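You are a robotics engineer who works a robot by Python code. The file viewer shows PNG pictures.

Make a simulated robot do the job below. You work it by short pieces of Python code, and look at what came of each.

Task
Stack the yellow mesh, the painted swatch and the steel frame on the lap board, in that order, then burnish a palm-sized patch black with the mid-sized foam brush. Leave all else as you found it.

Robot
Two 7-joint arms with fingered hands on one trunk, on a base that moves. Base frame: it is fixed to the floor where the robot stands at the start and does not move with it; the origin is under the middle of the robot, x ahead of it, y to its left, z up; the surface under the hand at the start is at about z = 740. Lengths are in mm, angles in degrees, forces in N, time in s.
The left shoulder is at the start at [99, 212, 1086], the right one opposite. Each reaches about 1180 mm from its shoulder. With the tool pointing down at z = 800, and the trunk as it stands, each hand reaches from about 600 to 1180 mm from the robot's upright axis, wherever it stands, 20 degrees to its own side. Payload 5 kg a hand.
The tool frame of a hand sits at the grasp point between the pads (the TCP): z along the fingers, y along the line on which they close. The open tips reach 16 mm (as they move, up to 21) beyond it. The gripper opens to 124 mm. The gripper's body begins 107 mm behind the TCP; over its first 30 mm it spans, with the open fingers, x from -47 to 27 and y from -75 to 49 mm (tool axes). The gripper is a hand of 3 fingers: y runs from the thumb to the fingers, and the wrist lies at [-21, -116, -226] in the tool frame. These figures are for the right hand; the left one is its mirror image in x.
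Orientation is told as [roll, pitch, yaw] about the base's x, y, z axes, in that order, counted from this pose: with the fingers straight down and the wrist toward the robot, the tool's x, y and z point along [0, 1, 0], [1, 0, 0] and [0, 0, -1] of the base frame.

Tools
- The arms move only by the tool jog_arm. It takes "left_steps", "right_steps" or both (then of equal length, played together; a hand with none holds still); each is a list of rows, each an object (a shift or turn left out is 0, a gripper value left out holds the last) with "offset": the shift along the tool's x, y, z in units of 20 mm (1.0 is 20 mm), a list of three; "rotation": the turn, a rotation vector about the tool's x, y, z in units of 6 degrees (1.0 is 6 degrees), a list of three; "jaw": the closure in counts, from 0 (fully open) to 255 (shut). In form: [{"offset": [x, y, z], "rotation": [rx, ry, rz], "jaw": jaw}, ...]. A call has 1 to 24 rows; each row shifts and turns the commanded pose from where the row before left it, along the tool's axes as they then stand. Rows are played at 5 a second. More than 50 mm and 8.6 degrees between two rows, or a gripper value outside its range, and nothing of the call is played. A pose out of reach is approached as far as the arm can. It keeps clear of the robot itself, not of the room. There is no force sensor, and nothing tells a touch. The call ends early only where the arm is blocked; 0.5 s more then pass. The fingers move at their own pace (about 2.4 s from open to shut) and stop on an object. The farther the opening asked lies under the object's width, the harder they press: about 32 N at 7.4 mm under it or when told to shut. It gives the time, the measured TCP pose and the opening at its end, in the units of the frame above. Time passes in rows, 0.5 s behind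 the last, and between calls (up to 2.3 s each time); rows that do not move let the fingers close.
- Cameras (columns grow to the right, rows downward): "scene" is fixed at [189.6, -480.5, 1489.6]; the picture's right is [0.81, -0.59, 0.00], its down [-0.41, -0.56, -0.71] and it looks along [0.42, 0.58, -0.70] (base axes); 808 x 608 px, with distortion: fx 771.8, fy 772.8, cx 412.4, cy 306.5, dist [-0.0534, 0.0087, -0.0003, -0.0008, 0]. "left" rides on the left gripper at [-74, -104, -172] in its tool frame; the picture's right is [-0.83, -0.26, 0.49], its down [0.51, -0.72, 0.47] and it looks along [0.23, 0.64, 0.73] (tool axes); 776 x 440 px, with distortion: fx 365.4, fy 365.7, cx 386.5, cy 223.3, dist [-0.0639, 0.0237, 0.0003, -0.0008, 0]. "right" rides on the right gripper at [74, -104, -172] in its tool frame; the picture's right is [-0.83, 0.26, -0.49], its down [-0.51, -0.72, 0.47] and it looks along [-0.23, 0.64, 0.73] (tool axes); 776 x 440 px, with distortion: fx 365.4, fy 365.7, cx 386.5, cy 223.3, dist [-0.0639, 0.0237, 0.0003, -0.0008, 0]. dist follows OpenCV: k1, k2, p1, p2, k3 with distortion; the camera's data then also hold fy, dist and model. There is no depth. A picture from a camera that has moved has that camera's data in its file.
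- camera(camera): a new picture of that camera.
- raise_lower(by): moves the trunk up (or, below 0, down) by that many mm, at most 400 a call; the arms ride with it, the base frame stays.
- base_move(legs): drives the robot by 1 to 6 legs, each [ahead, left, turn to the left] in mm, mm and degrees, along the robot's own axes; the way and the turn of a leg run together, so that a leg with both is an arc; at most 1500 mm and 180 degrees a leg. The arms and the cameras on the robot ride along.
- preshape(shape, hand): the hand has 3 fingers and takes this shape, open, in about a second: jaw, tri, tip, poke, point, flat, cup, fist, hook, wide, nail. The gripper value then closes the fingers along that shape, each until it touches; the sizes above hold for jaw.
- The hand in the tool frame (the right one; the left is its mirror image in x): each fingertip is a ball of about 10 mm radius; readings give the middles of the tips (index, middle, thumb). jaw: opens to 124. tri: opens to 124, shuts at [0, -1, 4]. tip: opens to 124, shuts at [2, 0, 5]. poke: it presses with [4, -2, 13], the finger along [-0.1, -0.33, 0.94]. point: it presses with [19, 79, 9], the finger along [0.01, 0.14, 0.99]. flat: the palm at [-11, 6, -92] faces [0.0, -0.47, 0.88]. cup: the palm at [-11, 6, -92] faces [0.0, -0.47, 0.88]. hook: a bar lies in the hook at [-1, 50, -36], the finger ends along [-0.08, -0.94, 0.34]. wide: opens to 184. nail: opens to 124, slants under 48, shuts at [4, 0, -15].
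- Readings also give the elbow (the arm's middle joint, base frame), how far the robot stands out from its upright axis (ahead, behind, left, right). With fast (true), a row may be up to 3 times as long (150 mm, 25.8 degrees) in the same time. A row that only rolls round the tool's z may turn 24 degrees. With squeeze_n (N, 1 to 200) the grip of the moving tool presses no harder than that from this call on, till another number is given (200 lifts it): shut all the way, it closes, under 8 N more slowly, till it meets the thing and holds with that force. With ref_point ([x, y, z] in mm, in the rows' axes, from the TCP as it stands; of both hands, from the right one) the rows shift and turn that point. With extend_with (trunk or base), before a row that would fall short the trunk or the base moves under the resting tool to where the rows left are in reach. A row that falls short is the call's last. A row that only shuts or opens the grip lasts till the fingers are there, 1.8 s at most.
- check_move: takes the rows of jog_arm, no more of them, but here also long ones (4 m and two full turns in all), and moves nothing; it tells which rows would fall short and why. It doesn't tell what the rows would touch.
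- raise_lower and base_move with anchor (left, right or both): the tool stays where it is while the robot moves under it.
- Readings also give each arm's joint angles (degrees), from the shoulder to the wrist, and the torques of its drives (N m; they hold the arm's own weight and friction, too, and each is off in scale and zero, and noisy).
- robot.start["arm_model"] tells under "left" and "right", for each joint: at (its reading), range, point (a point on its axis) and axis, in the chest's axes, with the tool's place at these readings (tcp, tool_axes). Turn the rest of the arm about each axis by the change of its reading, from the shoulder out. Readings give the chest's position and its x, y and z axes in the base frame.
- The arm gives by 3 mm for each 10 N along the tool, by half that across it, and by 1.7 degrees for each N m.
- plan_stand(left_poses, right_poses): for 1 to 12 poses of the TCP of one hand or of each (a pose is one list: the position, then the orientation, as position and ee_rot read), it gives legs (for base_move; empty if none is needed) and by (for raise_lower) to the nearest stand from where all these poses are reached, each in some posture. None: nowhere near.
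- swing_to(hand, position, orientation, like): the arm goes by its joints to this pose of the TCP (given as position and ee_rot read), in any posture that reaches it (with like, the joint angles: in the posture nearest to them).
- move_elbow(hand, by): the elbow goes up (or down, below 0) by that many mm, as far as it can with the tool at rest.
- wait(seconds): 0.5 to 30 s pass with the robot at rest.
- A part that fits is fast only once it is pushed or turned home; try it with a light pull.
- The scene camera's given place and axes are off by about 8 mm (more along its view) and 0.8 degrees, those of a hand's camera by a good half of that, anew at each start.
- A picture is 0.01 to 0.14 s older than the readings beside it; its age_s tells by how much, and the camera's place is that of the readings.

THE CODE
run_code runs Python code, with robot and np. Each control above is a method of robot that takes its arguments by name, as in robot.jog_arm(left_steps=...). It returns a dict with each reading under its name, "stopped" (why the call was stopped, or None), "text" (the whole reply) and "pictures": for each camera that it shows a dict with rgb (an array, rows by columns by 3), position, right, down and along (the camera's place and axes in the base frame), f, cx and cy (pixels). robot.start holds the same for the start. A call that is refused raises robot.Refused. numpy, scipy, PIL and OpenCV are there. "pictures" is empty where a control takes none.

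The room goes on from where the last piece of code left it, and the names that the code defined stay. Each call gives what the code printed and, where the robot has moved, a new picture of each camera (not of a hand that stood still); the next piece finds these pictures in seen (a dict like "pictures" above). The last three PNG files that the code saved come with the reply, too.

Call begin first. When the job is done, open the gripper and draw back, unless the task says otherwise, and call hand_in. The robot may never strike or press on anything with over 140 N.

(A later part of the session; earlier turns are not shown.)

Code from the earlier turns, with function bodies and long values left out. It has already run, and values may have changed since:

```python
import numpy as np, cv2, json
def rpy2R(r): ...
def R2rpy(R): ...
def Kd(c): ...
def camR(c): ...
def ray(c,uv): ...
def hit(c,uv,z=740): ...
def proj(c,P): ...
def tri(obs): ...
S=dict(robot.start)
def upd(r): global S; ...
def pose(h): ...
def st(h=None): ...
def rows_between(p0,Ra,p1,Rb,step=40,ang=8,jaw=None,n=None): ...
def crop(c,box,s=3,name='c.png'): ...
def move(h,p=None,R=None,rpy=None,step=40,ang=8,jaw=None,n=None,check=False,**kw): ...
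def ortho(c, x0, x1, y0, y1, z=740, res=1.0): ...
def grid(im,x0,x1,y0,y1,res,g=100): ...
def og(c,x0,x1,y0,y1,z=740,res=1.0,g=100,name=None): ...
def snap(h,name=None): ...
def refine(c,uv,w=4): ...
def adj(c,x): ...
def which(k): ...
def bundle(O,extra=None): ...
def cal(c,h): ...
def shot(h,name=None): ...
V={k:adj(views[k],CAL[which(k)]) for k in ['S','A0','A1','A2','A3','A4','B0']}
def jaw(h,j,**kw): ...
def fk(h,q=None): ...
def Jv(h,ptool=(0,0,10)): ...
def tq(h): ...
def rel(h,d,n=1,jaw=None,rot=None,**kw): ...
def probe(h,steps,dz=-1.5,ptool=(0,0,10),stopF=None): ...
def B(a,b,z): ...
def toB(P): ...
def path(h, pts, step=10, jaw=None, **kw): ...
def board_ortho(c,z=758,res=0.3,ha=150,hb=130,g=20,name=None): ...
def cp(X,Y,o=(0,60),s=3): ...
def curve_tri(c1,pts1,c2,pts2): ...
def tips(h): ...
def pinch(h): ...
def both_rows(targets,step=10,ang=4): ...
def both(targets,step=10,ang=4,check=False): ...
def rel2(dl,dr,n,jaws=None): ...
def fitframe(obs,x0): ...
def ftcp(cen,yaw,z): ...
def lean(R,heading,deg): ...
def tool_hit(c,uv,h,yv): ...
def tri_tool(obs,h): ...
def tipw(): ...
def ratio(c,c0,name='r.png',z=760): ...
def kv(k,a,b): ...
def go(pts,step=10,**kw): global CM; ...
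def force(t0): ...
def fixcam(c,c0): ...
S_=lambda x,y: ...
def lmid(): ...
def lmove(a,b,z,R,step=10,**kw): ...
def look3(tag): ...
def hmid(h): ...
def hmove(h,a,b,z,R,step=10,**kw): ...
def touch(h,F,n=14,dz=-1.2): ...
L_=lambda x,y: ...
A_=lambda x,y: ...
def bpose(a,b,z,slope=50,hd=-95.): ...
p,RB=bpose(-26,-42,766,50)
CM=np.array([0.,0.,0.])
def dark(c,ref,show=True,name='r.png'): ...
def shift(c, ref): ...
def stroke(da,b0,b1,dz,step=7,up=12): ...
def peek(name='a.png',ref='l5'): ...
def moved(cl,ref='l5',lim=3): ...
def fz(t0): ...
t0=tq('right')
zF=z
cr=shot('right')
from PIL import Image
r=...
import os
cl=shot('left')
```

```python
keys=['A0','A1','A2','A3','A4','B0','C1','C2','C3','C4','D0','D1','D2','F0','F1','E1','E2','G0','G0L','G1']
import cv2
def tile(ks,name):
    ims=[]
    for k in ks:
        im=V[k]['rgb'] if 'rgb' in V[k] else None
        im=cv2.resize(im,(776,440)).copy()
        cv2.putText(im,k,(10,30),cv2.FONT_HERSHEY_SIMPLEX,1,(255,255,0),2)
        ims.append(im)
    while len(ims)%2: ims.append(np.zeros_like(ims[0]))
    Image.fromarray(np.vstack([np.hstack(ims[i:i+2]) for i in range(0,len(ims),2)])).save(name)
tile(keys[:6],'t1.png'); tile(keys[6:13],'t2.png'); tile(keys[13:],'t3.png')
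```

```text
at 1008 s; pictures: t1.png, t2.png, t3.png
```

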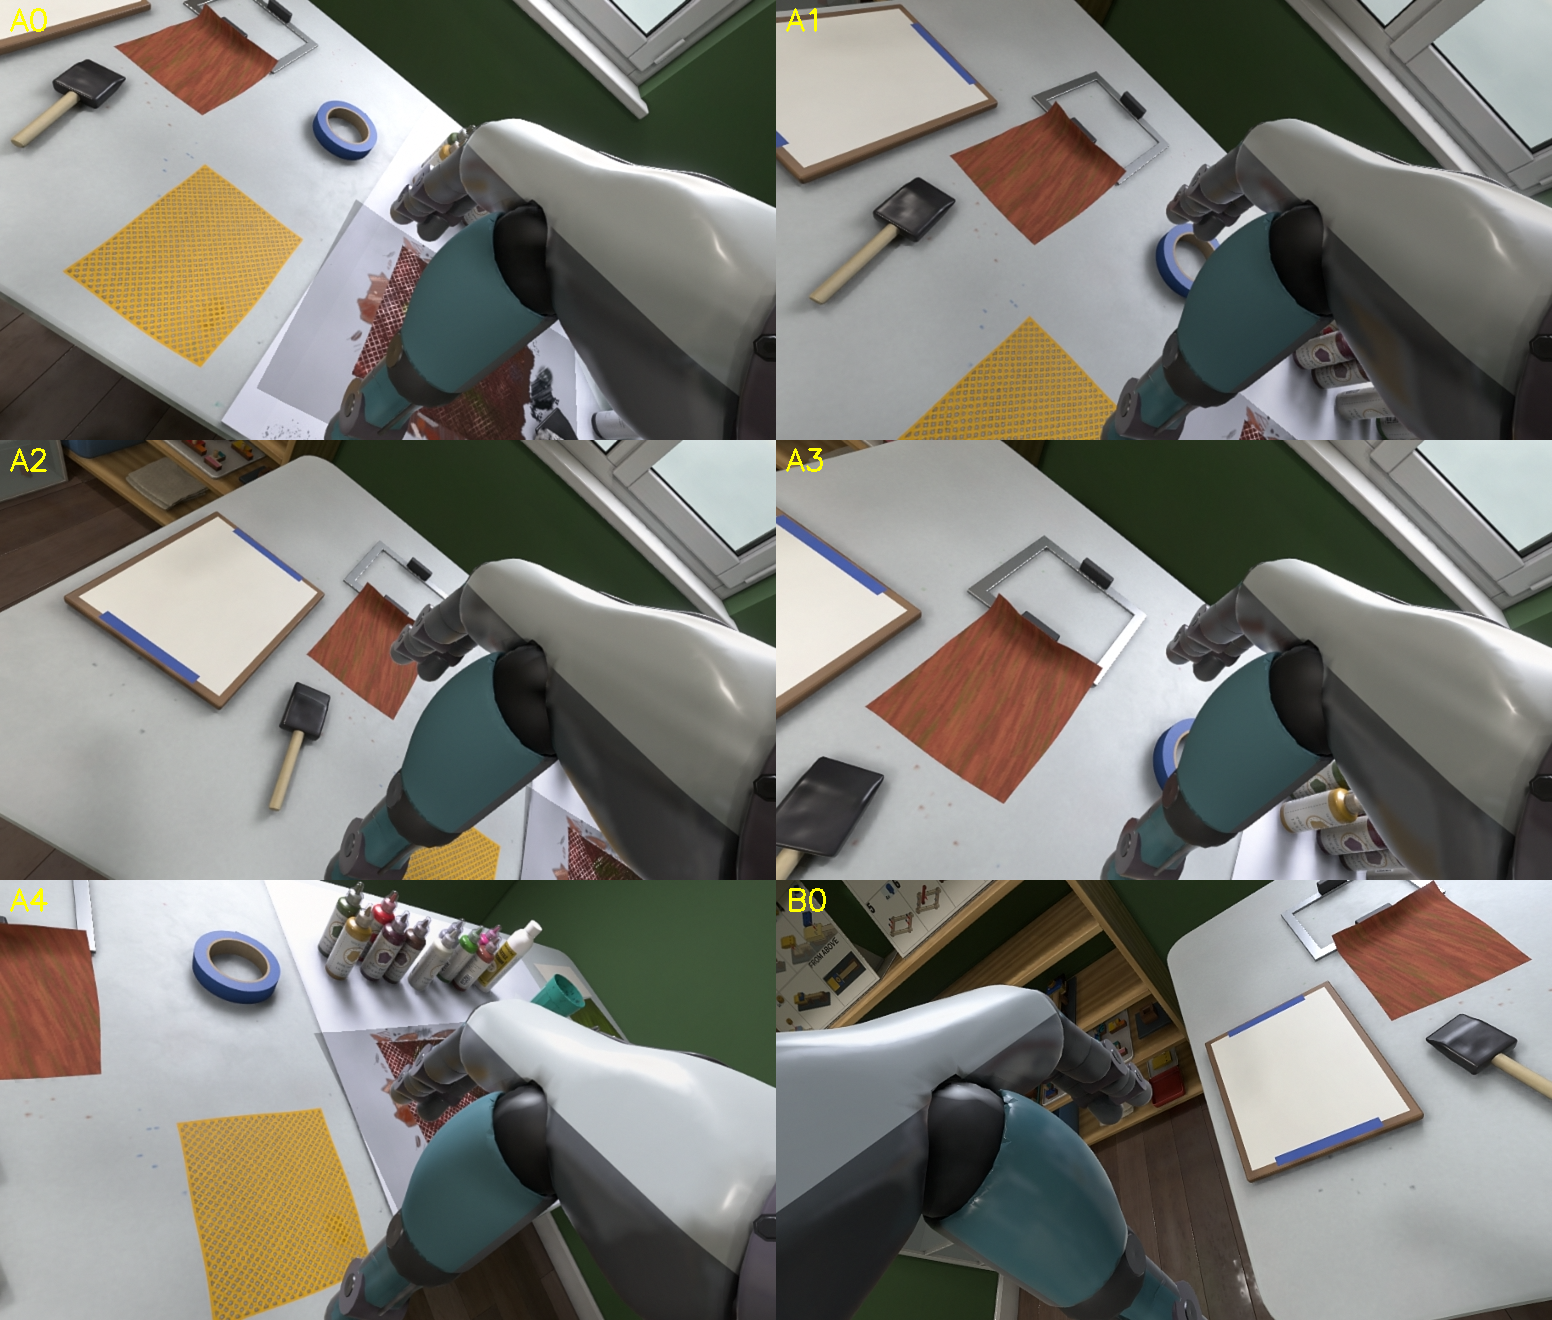

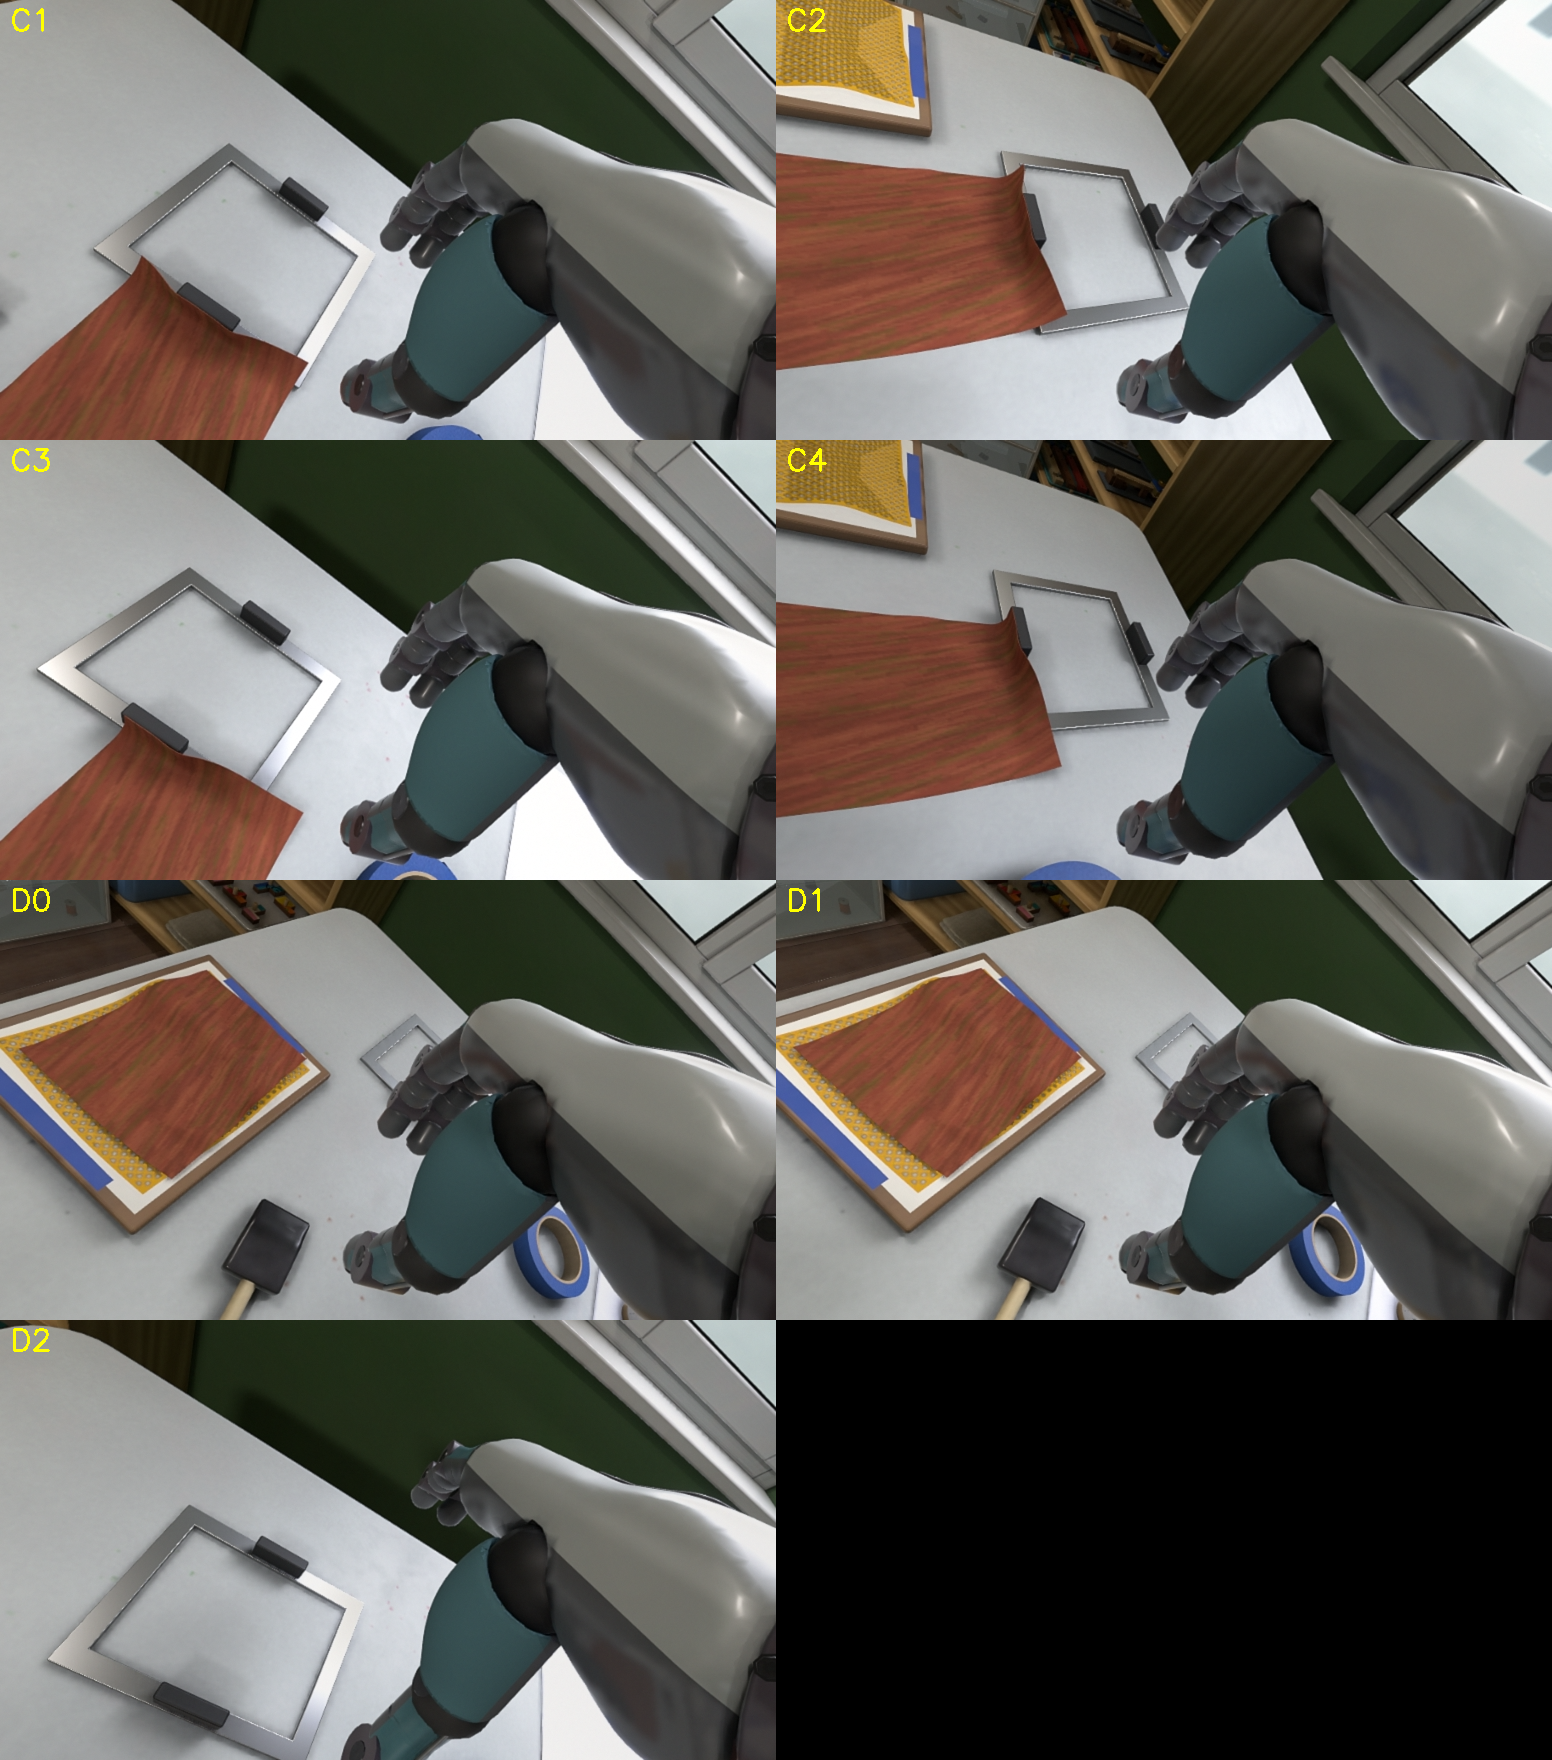

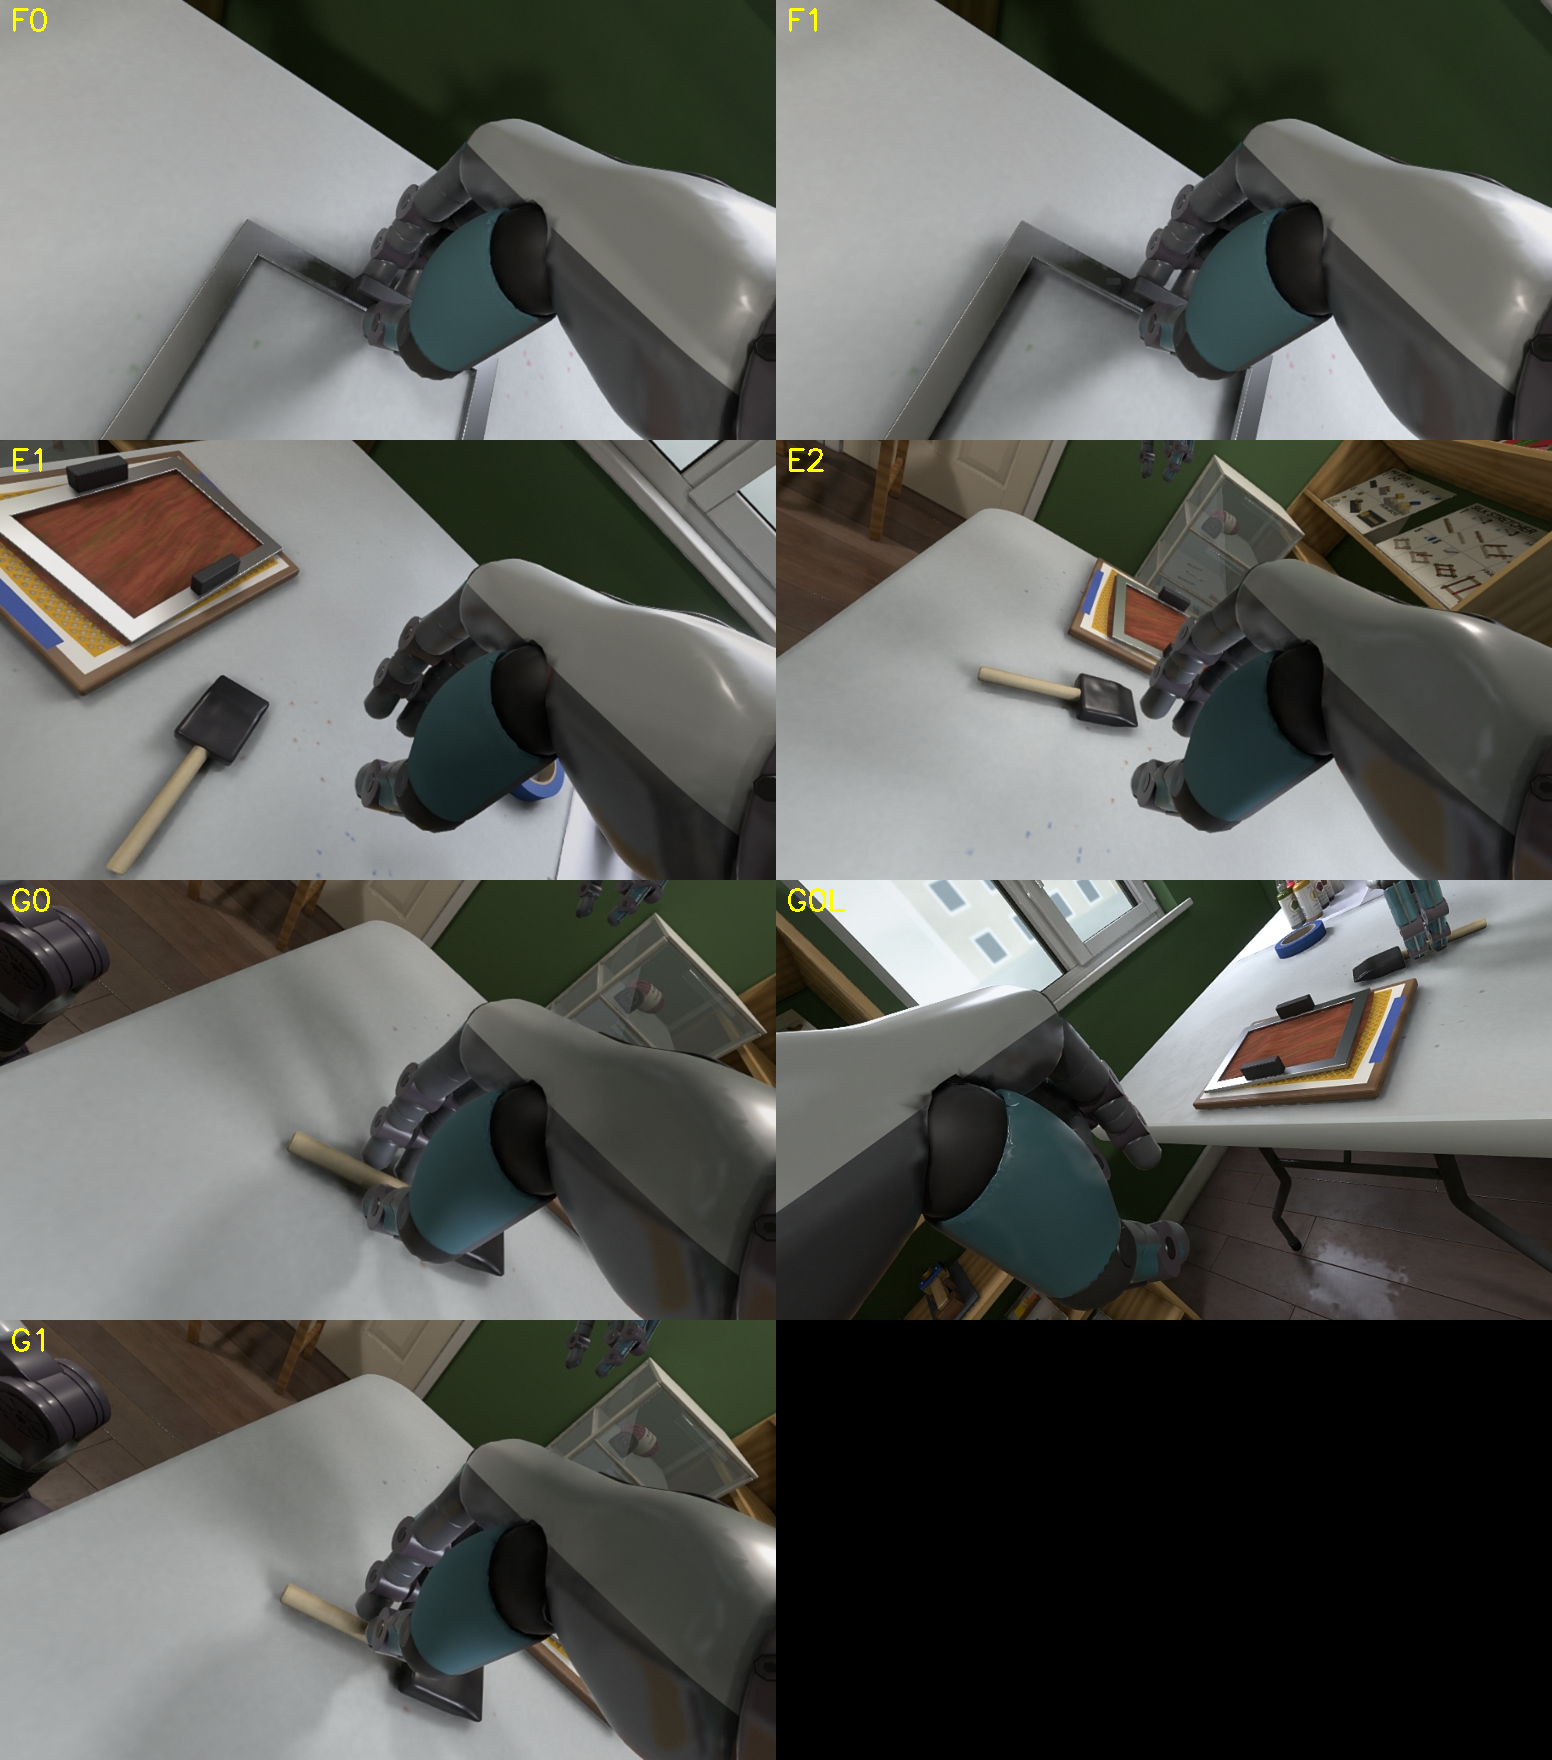

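```python
print(S['right_position'],S['right_ee_rot'],S['left_position'],S['left_ee_rot'])
print(V['A0']['position'])
crop(V['A0'],(330,200,776,440),3,'a.png')
```

```text
[500.9, 31.7, 857.7] [45.8, 0.0, -4.9] [557.4, 249.8, 848.9] [-0.2, -20.0, -54.8]
[ 125.2 -405.3 1178.8]
at 1008 s; pictures: a.png
```

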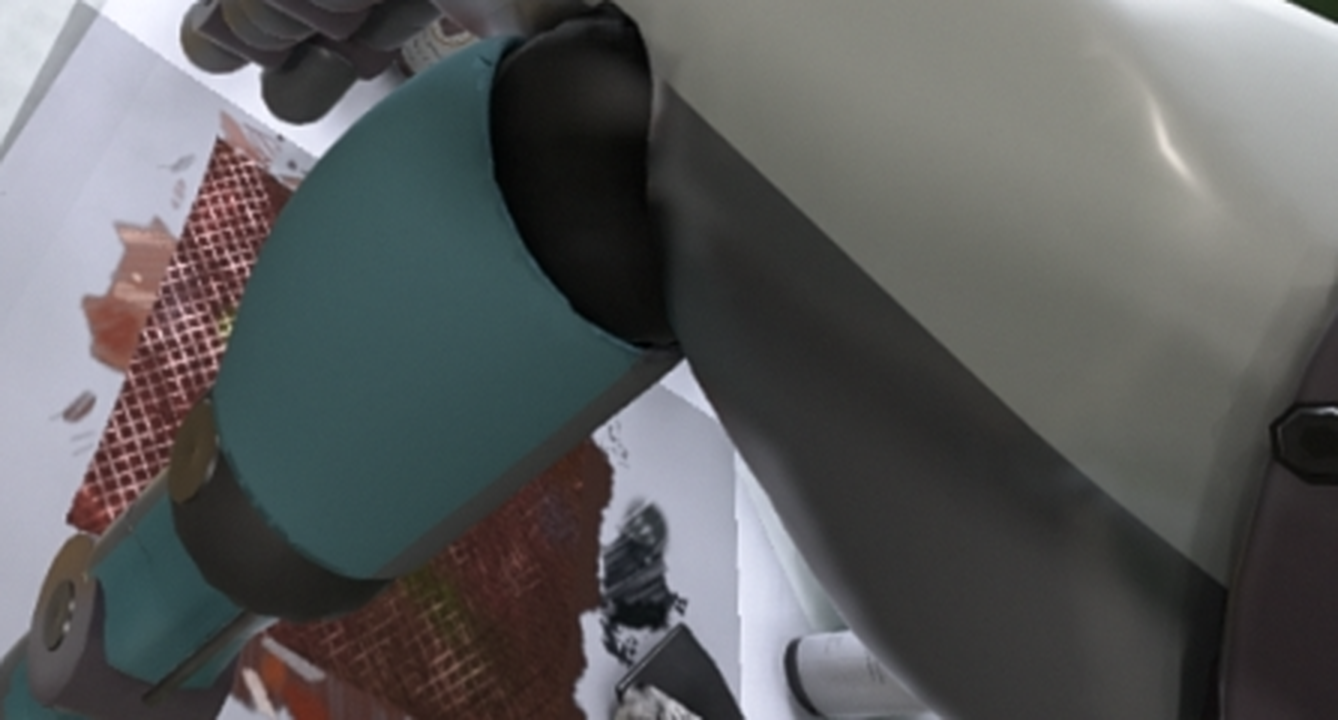

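```python
for uv in [(543,390),(560,425),(600,425),(400,280)]:
    print(uv,hit(V['A0'],uv,741))
def camfor(p,rpy):
    R=rpy2R(rpy)
    c=dict(V['A0']); c['position']=np.array(p)+R@np.array([74,-104,-172]); c['right']=R@np.array([-0.83,0.26,-0.49]); c['down']=R@np.array([-0.51,-0.72,0.47]); c['along']=R@np.array([-0.23,0.64,0.73]); return c
T=hit(V['A0'],(560,425),741)
for p,rpy in [([400,-700,1000],[0,0,-90]),([330,-680,1000],[0,0,-100]),([300,-700,1000],[0,0,-80]),([350,-780,1000],[0,0,-60]),([300,-650,1020],[0,0,-110])]:
    c=camfor(p,rpy); print(p,rpy,proj(c,[T,T+[0,-150,0],T+[150,0,0],T+[-150,0,0]]).round())
    print(move('right',p,rpy=rpy,check=True)[:300])
```

```text
(543, 390) [ 376.7 -898.3  741. ]
(560, 425) [ 334.7 -937.3  741. ]
(600, 425) [  368.9 -1039.9   741. ]
(400, 280) [ 426.6 -593.5  741. ]
[400, -700, 1000] [0, 0, -90] [[382. 241.]
 [404. 179.]
 [296. 190.]
 [458. 287.]]
every row is in reach
right fingertips at the last pose, as now bent (base frame): [[408.0, -735.0, 995.0], [384.0, -735.0, 995.0], [400.0, -671.0, 997.0]]
[330, -680, 1000] [0, 0, -100] [[321. 196.]
 [340. 131.]
 [222. 152.]
 [406. 232.]]
right hand would fall short: row 18, 19 (row 18: joint 1, 6 at its end (1 is at the shoulder); short by 20.0 mm and 3.0 degrees; another posture of the arm reaches the last pose; with extend_with the robot looks for a place from which the rows are in reach)
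right fingertips at the last pose, as now 
[300, -700, 1000] [0, 0, -80] [[350. 221.]
 [390. 169.]
 [271. 157.]
 [426. 281.]]
every row is in reach
right fingertips at the last pose, as now bent (base frame): [[313.0, -732.0, 996.0], [289.0, -736.0, 996.0], [294.0, -671.0, 998.0]]
[350, -780, 1000] [0, 0, -60] [[377. 310.]
 [437. 262.]
 [315. 223.]
 [442. 402.]]
every row is in reach
right fingertips at the last pose, as now bent (base frame): [[372.0, -805.0, 996.0], [351.0, -817.0, 996.0], [333.0, -754.0, 998.0]]
[300, -650, 1020] [0, 0, -110] [[271. 172.]
 [283. 105.]
 [161. 140.]
 [360. 198.]]
right hand would fall short: row 16, 17, 18, 19 (row 16: joint 1, 6 at its end (1 is at the shoulder); short by 11.0 mm and 2.0 degrees; another posture of the arm reaches the last pose; with extend_with the robot looks for a place from which the rows are in reach)
right fingertips at the last pose,
at 1008 s; pictures: scene
```

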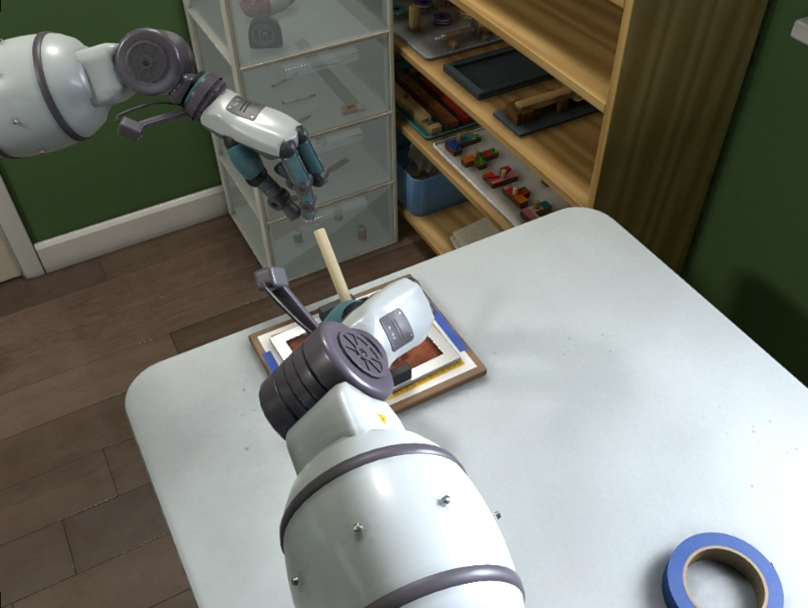

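```python
for p,rpy in [([220,-760,980],[0,0,-80]),([200,-800,980],[0,0,-70]),([250,-760,960],[0,0,-85])]:
    c=camfor(p,rpy); print(p,rpy,proj(c,[T,T+[0,-150,0],T+[150,0,0],T+[-150,0,0]]).round())
    print(move('right',p,rpy=rpy,check=True)[:200])
P_before=pose('right'); print(S['right_joints'] if 'right_joints' in S else [k for k in S])
```

```text
[220, -760, 980] [0, 0, -80] [[289. 204.]
 [343. 150.]
 [199. 132.]
 [376. 272.]]
every row is in reach
right fingertips at the last pose, as now bent (base frame): [[233.0, -792.0, 975.0], [209.0, -796.0, 975.0], [214.0, -731.0, 977.0]]
[200, -800, 980] [0, 0, -70] [[285. 215.]
 [352. 169.]
 [208. 133.]
 [364. 298.]]
every row is in reach
right fingertips at the last pose, as now bent (base frame): [[218.0, -829.0, 976.0], [196.0, -837.0, 976.0], [189.0, -772.0, 977.0]]
[250, -760, 960] [0, 0, -85] [[300. 207.]
 [346. 145.]
 [198. 137.]
 [392. 271.]]
every row is in reach
right fingertips at the last pose, as now bent (base frame): [[260.0, -793.0, 956.0], [236.0, -795.0, 956.0], [247.0, -730.0, 958.0]]
['stopped', 'text', 'clock', 'left_position', 'left_ee_rot', 'left_width', 'left_shape', 'left_fingertips', 'left_joint angles', 'left_joint torques', 'left_elbow', 'right_position', 'right_ee_rot', 'right_width', 'right_shape', 'right_fingertips', 'right_joint angles', 'right_joint torques', 'right_elbow', 'trunk travel left (down, up)', 'robot x, y, heading', 'stands out', 'chest position', 'chest axes', 'pictures', 'arm_model', "right joints allow a turn about the tool's z of", 'right hand out of reach, approached as far as the arm can', "left joints allow a turn about the tool's z of"]
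at 1008 s; pictures: scene
```

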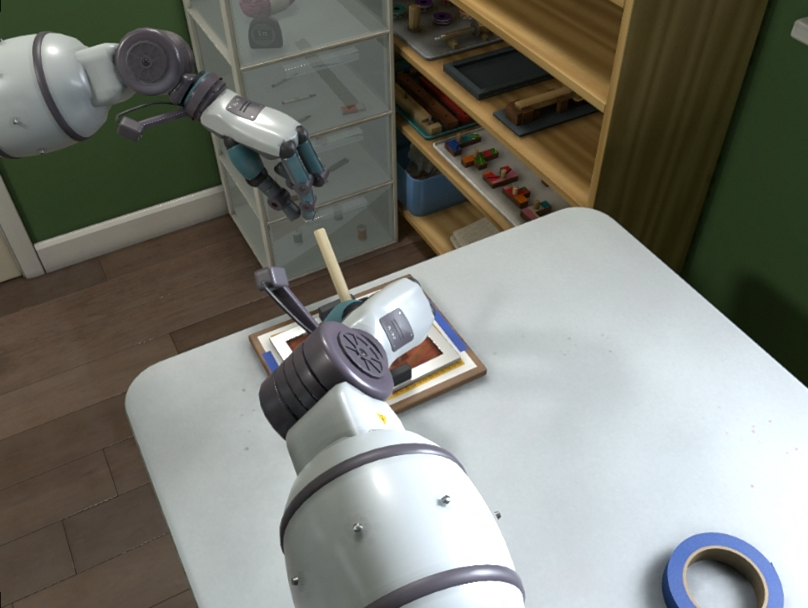

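```python
print(S['right_joint angles'],S['right_elbow'])
J_before=list(S['right_joint angles'])
r=path('right',[(np.array([500,10,900]),None),(np.array([470,-200,960]),rpy2R([20,0,-20])),(np.array([380,-520,990]),rpy2R([0,0,-55])),(np.array([270,-750,990]),rpy2R([0,0,-84]))],step=30)
print(r['stopped'],S['right_position'],S['right_ee_rot'],S['right_width'])
c=shot('right','P1'); crop(c,(0,0,520,440),3,'a.png')
```

```text
[114.1, 44.4, -87.4, 119.1, 38.2, -46.8, 112.6] [214.7, -548.7, 1010.5]
None [269.4, -752.8, 991.3] [0.3, -0.2, -83.9] 41.5
at 1015 s; pictures: scene, right, a.png
```

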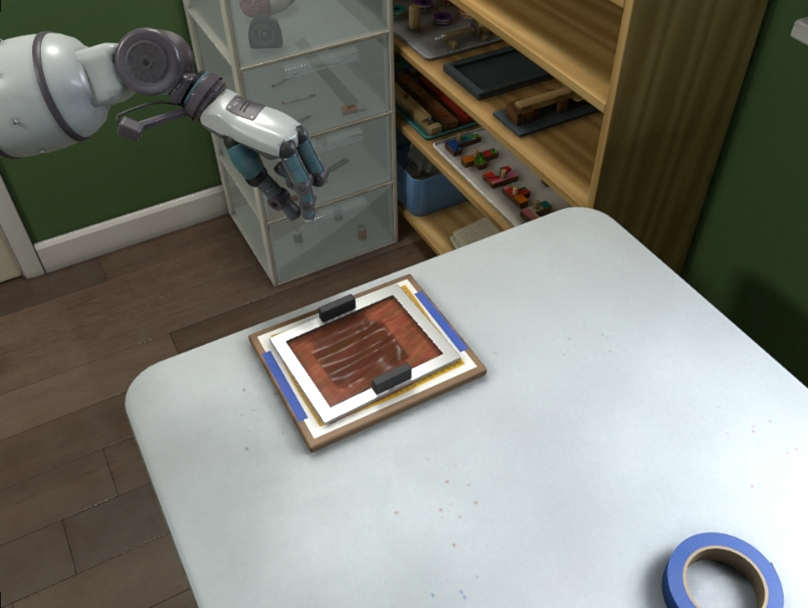

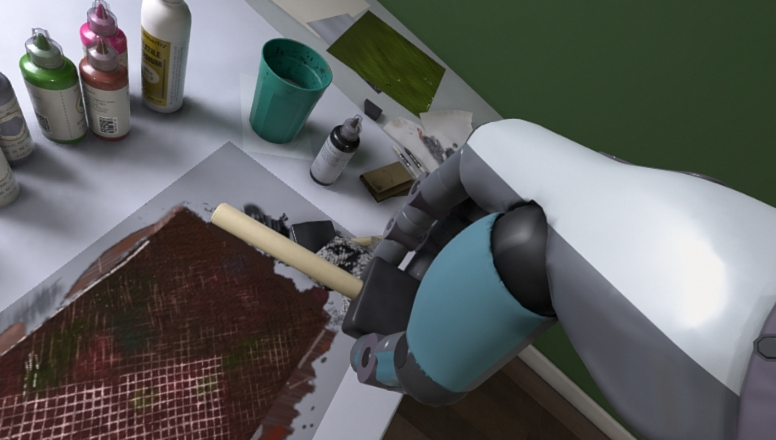

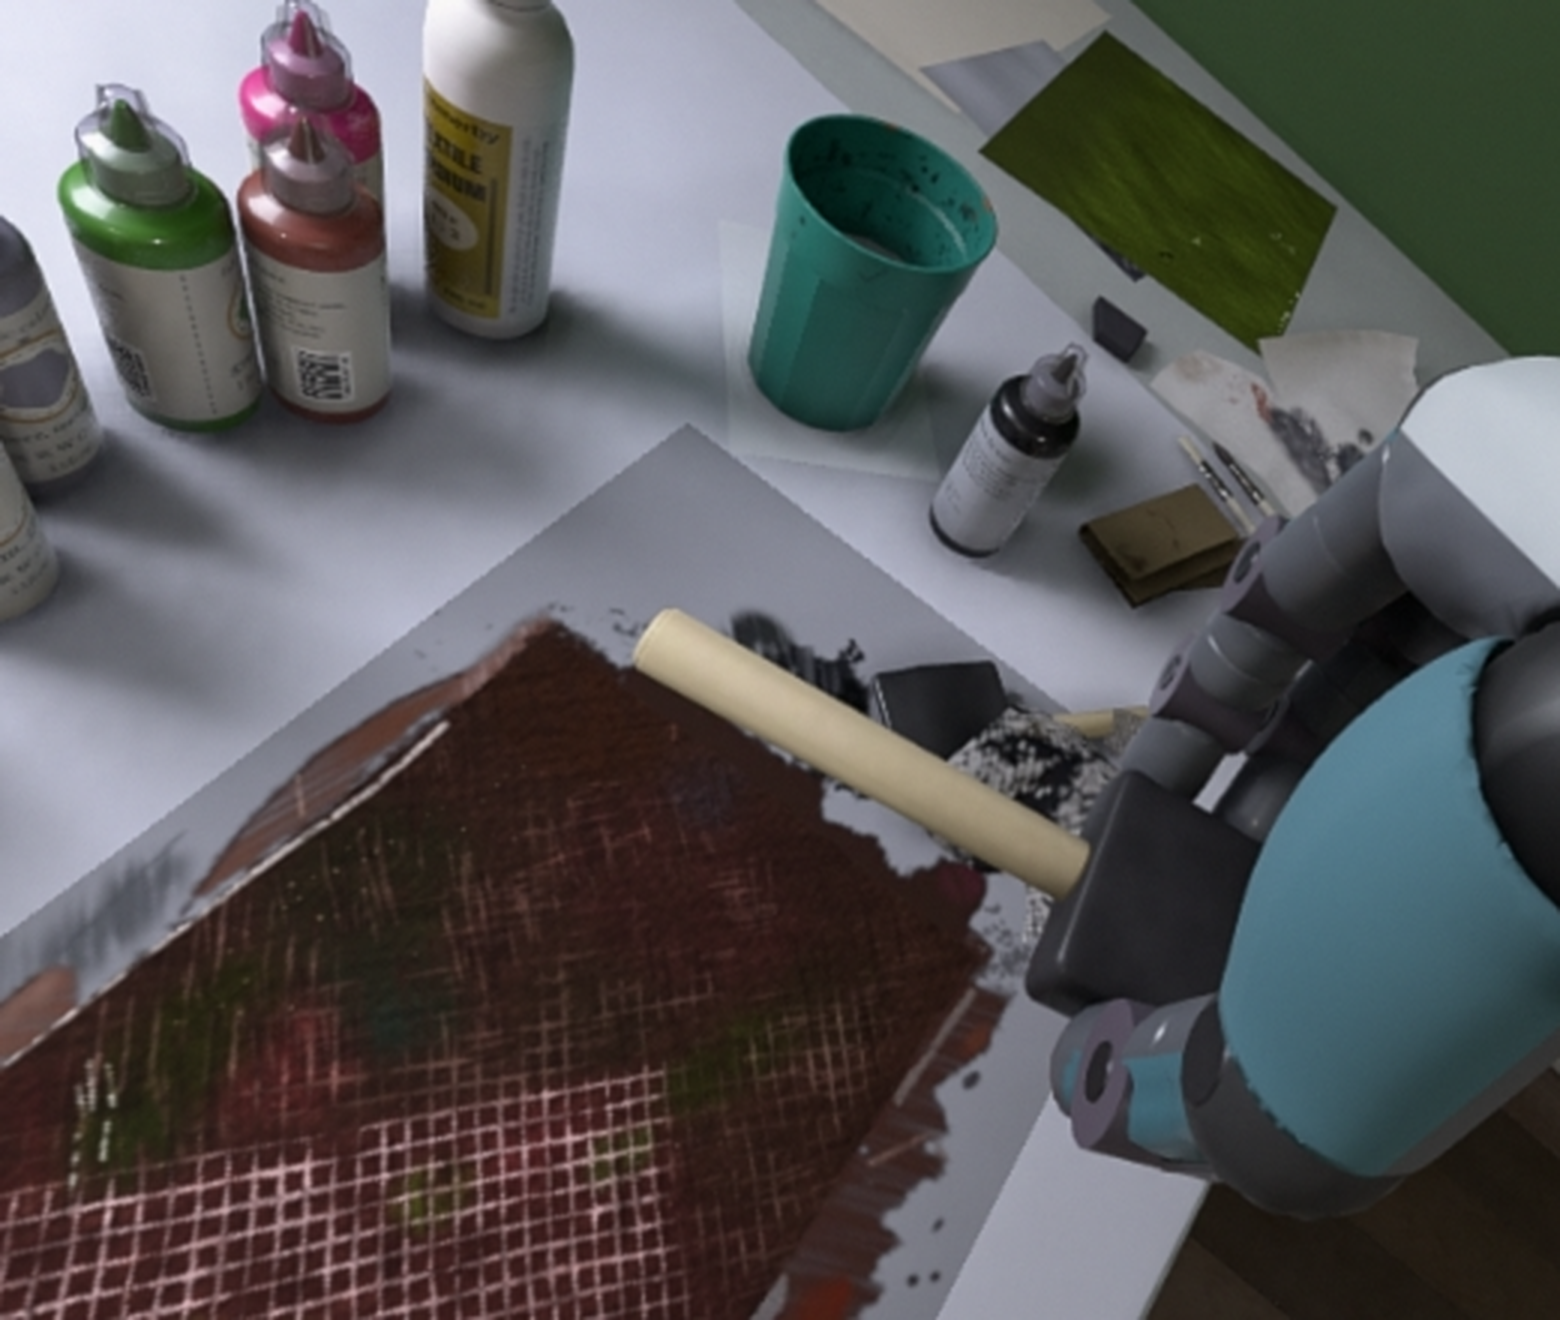

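```python
p=[170,-830,960]; rpy=[0,0,-88]
print(move('right',p,rpy=rpy,check=True)[:200])
c=camfor(p,rpy); print(proj(c,[T,hit(V['P1'],(372,108),741)]).round(), hit(V['P1'],(372,108),741))
p=[200,-860,990]; rpy=[0,0,-75]
print(move('right',p,rpy=rpy,check=True)[:200])
c=camfor(p,rpy); print(proj(c,[T,hit(V['P1'],(372,108),741)]).round())
print(S['robot x, y, heading'])
```

```text
every row is in reach
right fingertips at the last pose, as now bent (base frame): [[178.0, -860.0, 954.0], [154.0, -861.0, 954.0], [168.0, -797.0, 956.0]]
[[202. 208.]
 [300.  68.]] [  370.5 -1255.7   741. ]
every row is in reach
right fingertips at the last pose, as now bent (base frame): [[215.0, -887.0, 984.0], [192.0, -894.0, 984.0], [191.0, -828.0, 986.0]]
[[236. 245.]
 [354. 124.]]
[-238.2, -24.8, -0.6]
at 1015 s; pictures: scene
```

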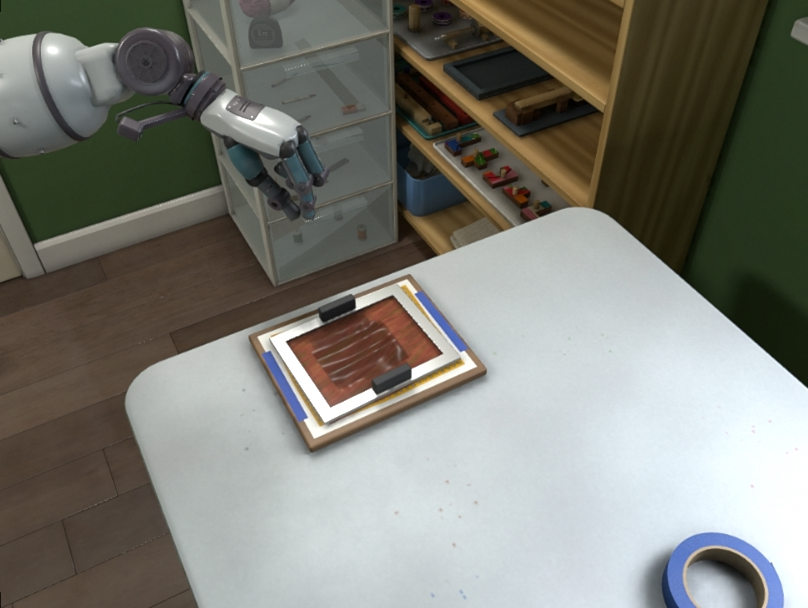

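```python
p=[190,-770,950]; rpy=[0,0,-92]
txt=move('right',p,rpy=rpy,check=True); print(txt[:200])
c=camfor(p,rpy); print(proj(c,[T,hit(V['P1'],(372,108),741)]).round())
if txt.startswith('every'):
    move('right',p,rpy=rpy,step=25)
    c=shot('right','P2'); crop(c,(100,0,460,280),4,'a.png'); print(S['right_position'],S['right_width'])
```

```text
every row is in reach
right fingertips at the last pose, as now bent (base frame): [[196.0, -800.0, 944.0], [172.0, -800.0, 944.0], [190.0, -737.0, 946.0]]
[[235. 180.]
 [307.  48.]]
[189.4, -768.7, 949.3] 41.5
at 1017 s; pictures: scene, right, a.png
```

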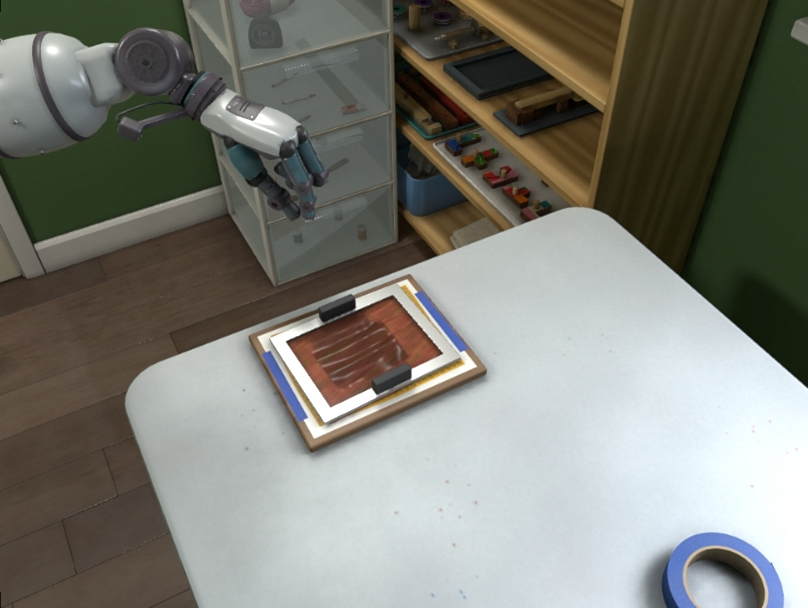

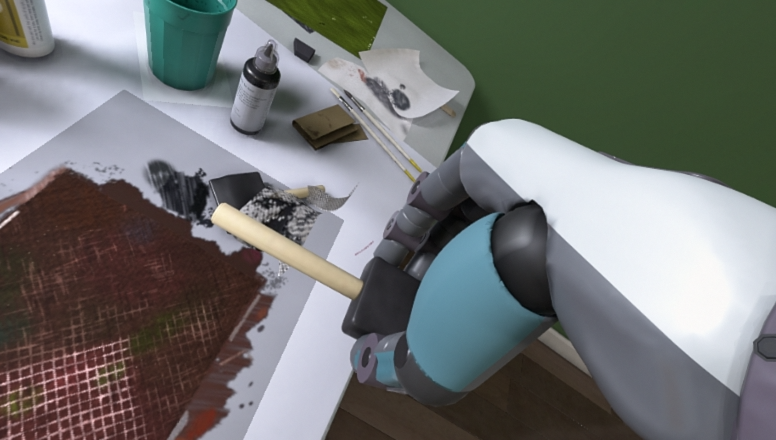

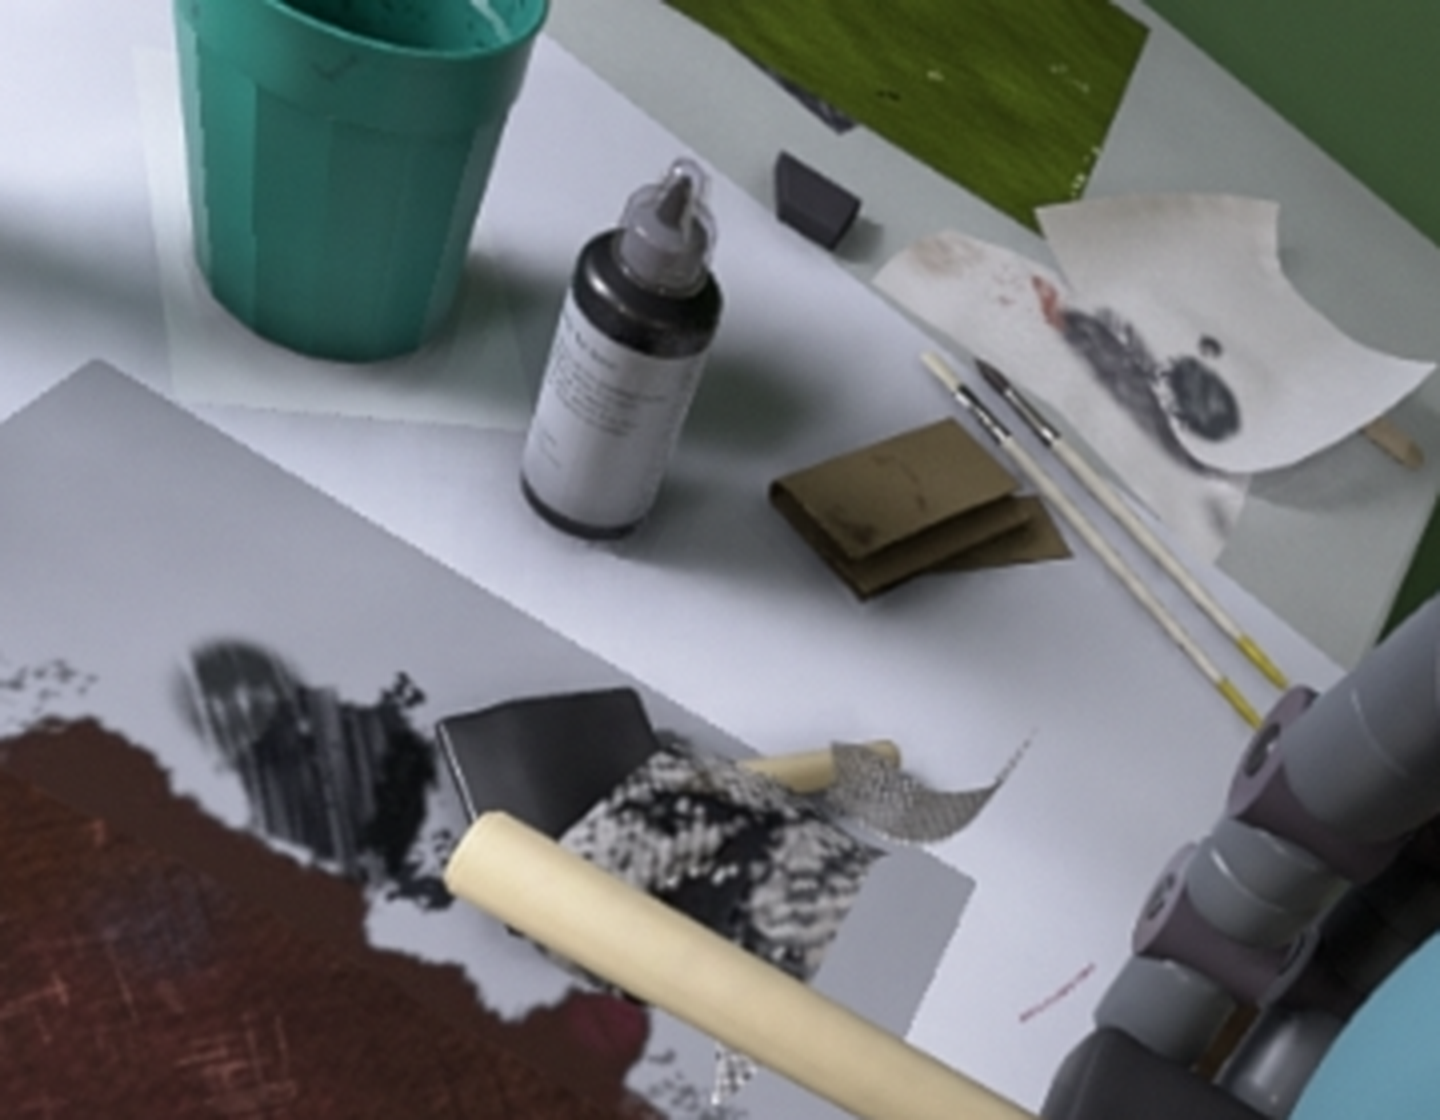

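```python
a=hit(V['A0'],[(536,430),(557.3,408.7)],748); print(a,np.linalg.norm(a[0]-a[1]))
b=hit(V['P2'],[(100+440/4,722/4),(100+635/4,690/4),(100+895/4,755/4),(100+472/4,815/4)],755); print(b,np.linalg.norm(b[0]-b[1]),np.linalg.norm(b[0]-b[2]),np.linalg.norm(b[0]-b[3]))
b=hit(V['P2'],[(100+780/4,153/4),(100+860/4,200/4),(100+835/4,248/4),(100+778/4,210/4)],748); print(b,[np.linalg.norm(b[i]-b[(i+1)%4]) for i in range(4)])
b=hit(V['S'],[(792/2,904/2),(850/2,953/2),(712/2,965/2),(765/2,1012/2),(606/2,1103/2)],757); print(b,np.linalg.norm(b[0]-b[1]),np.linalg.norm(b[0]-b[2]))
def ortho(c,x0,x1,y0,y1,z,res=0.3,name='o.png'):
    X,Y=np.meshgrid(np.arange(x1,x0,-res),np.arange(y1,y0,-res),indexing='ij')
    uv=proj(c,np.c_[X.ravel(),Y.ravel(),np.full(X.size,z)]).reshape(*X.shape,2).astype(np.float32)
    return cv2.remap(c['rgb'],uv[...,0],uv[...,1],cv2.INTER_CUBIC)
Image.fromarray(np.hstack([ortho(V[k],220,420,-1080,-860,752,0.4) for k in ('A0','P1','P2')])).save('o.png')
```

```text
[[ 306.4 -875.6  748. ]
 [ 354.7 -923.4  748. ]] 67.92726556591593
[[ 352.9 -913.6  755. ]
 [ 314.  -957.7  755. ]
 [ 234.1 -987.1  755. ]
 [ 331.1 -891.6  755. ]] 58.78320712436741 139.7098697655457 30.9894749739983
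[[  392.6 -1257.4   748. ]
 [  354.9 -1261.2   748. ]
 [  350.4 -1220.5   748. ]
 [  377.6 -1221.    748. ]] [np.float64(37.89248330101952), np.float64(40.94433508344644), np.float64(27.177228267142734), np.float64(39.33076697792904)]
[[ 470.2  -82.7  757. ]
 [ 476.8 -127.7  757. ]
 [ 411.8  -88.6  757. ]
 [ 418.2 -129.5  757. ]
 [ 322.8 -123.8  757. ]] 45.57233134440953 58.65215624281655
at 1017 s; pictures: o.png
```

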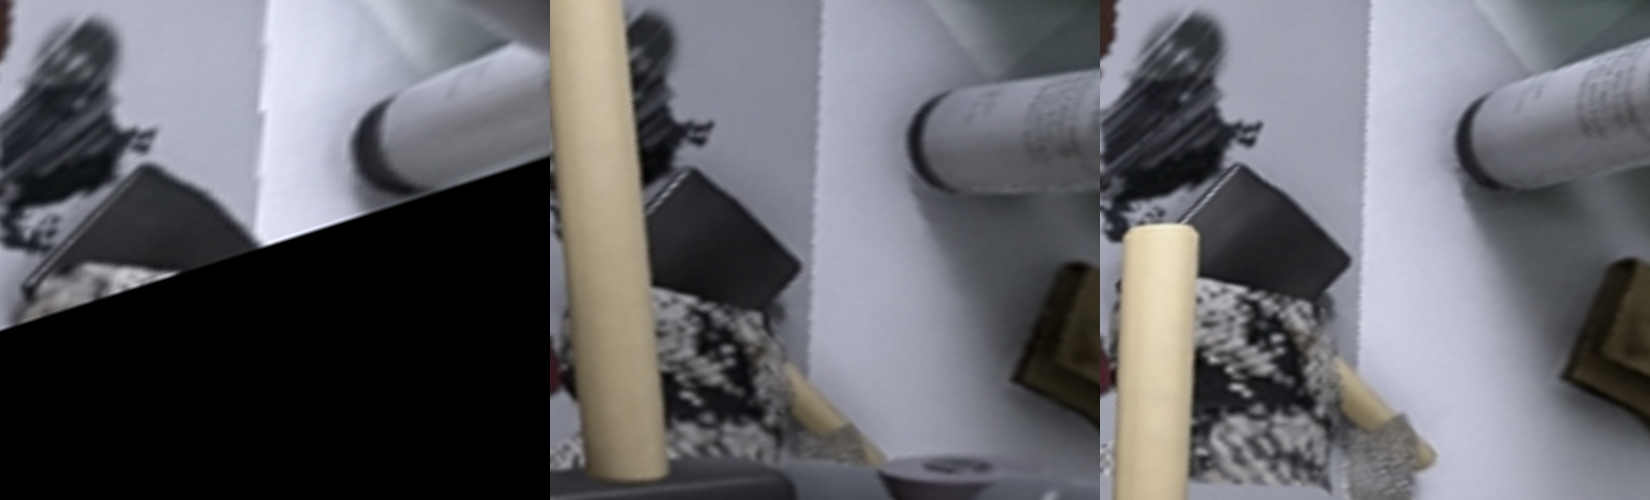

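```python
r=path('right',[(np.array([270,-720,990]),rpy2R([0,0,-82])),(np.array([380,-520,990]),rpy2R([0,0,-55])),(np.array([470,-200,960]),rpy2R([20,0,-20])),(np.array([500,10,900]),RB)],step=30)
move('right',P_before[0],R=RB,step=15)
print(r['stopped'],S['right_position'],S['right_ee_rot'],S['right_width'],S['right_joint angles'],S['right_elbow'],J_before, CM)
print(toB(tipw()) if True else '')
cl=shot('left','l7'); crop(cl,(400,0,760,330),3,'a.png'); print(shift(cl,V['l5']))
```

```text
None [502.4, 30.5, 856.7] [45.9, -0.5, -5.1] 41.8 [106.5, 43.6, -78.4, 119.1, 38.5, -50.4, 106.7] [208.6, -547.7, 971.3] [114.1, 44.4, -87.4, 119.1, 38.2, -46.8, 112.6] [  0. -25.  60.]
[-21.5 -62.1 817. ]
[(0.1, 0.0, 0.34), (0.1, 0.0, 0.74), (0.2, 0.0, 0.66), (0.0, 0.0, 0.7)]
at 1026 s; pictures: scene, right, a.png
```

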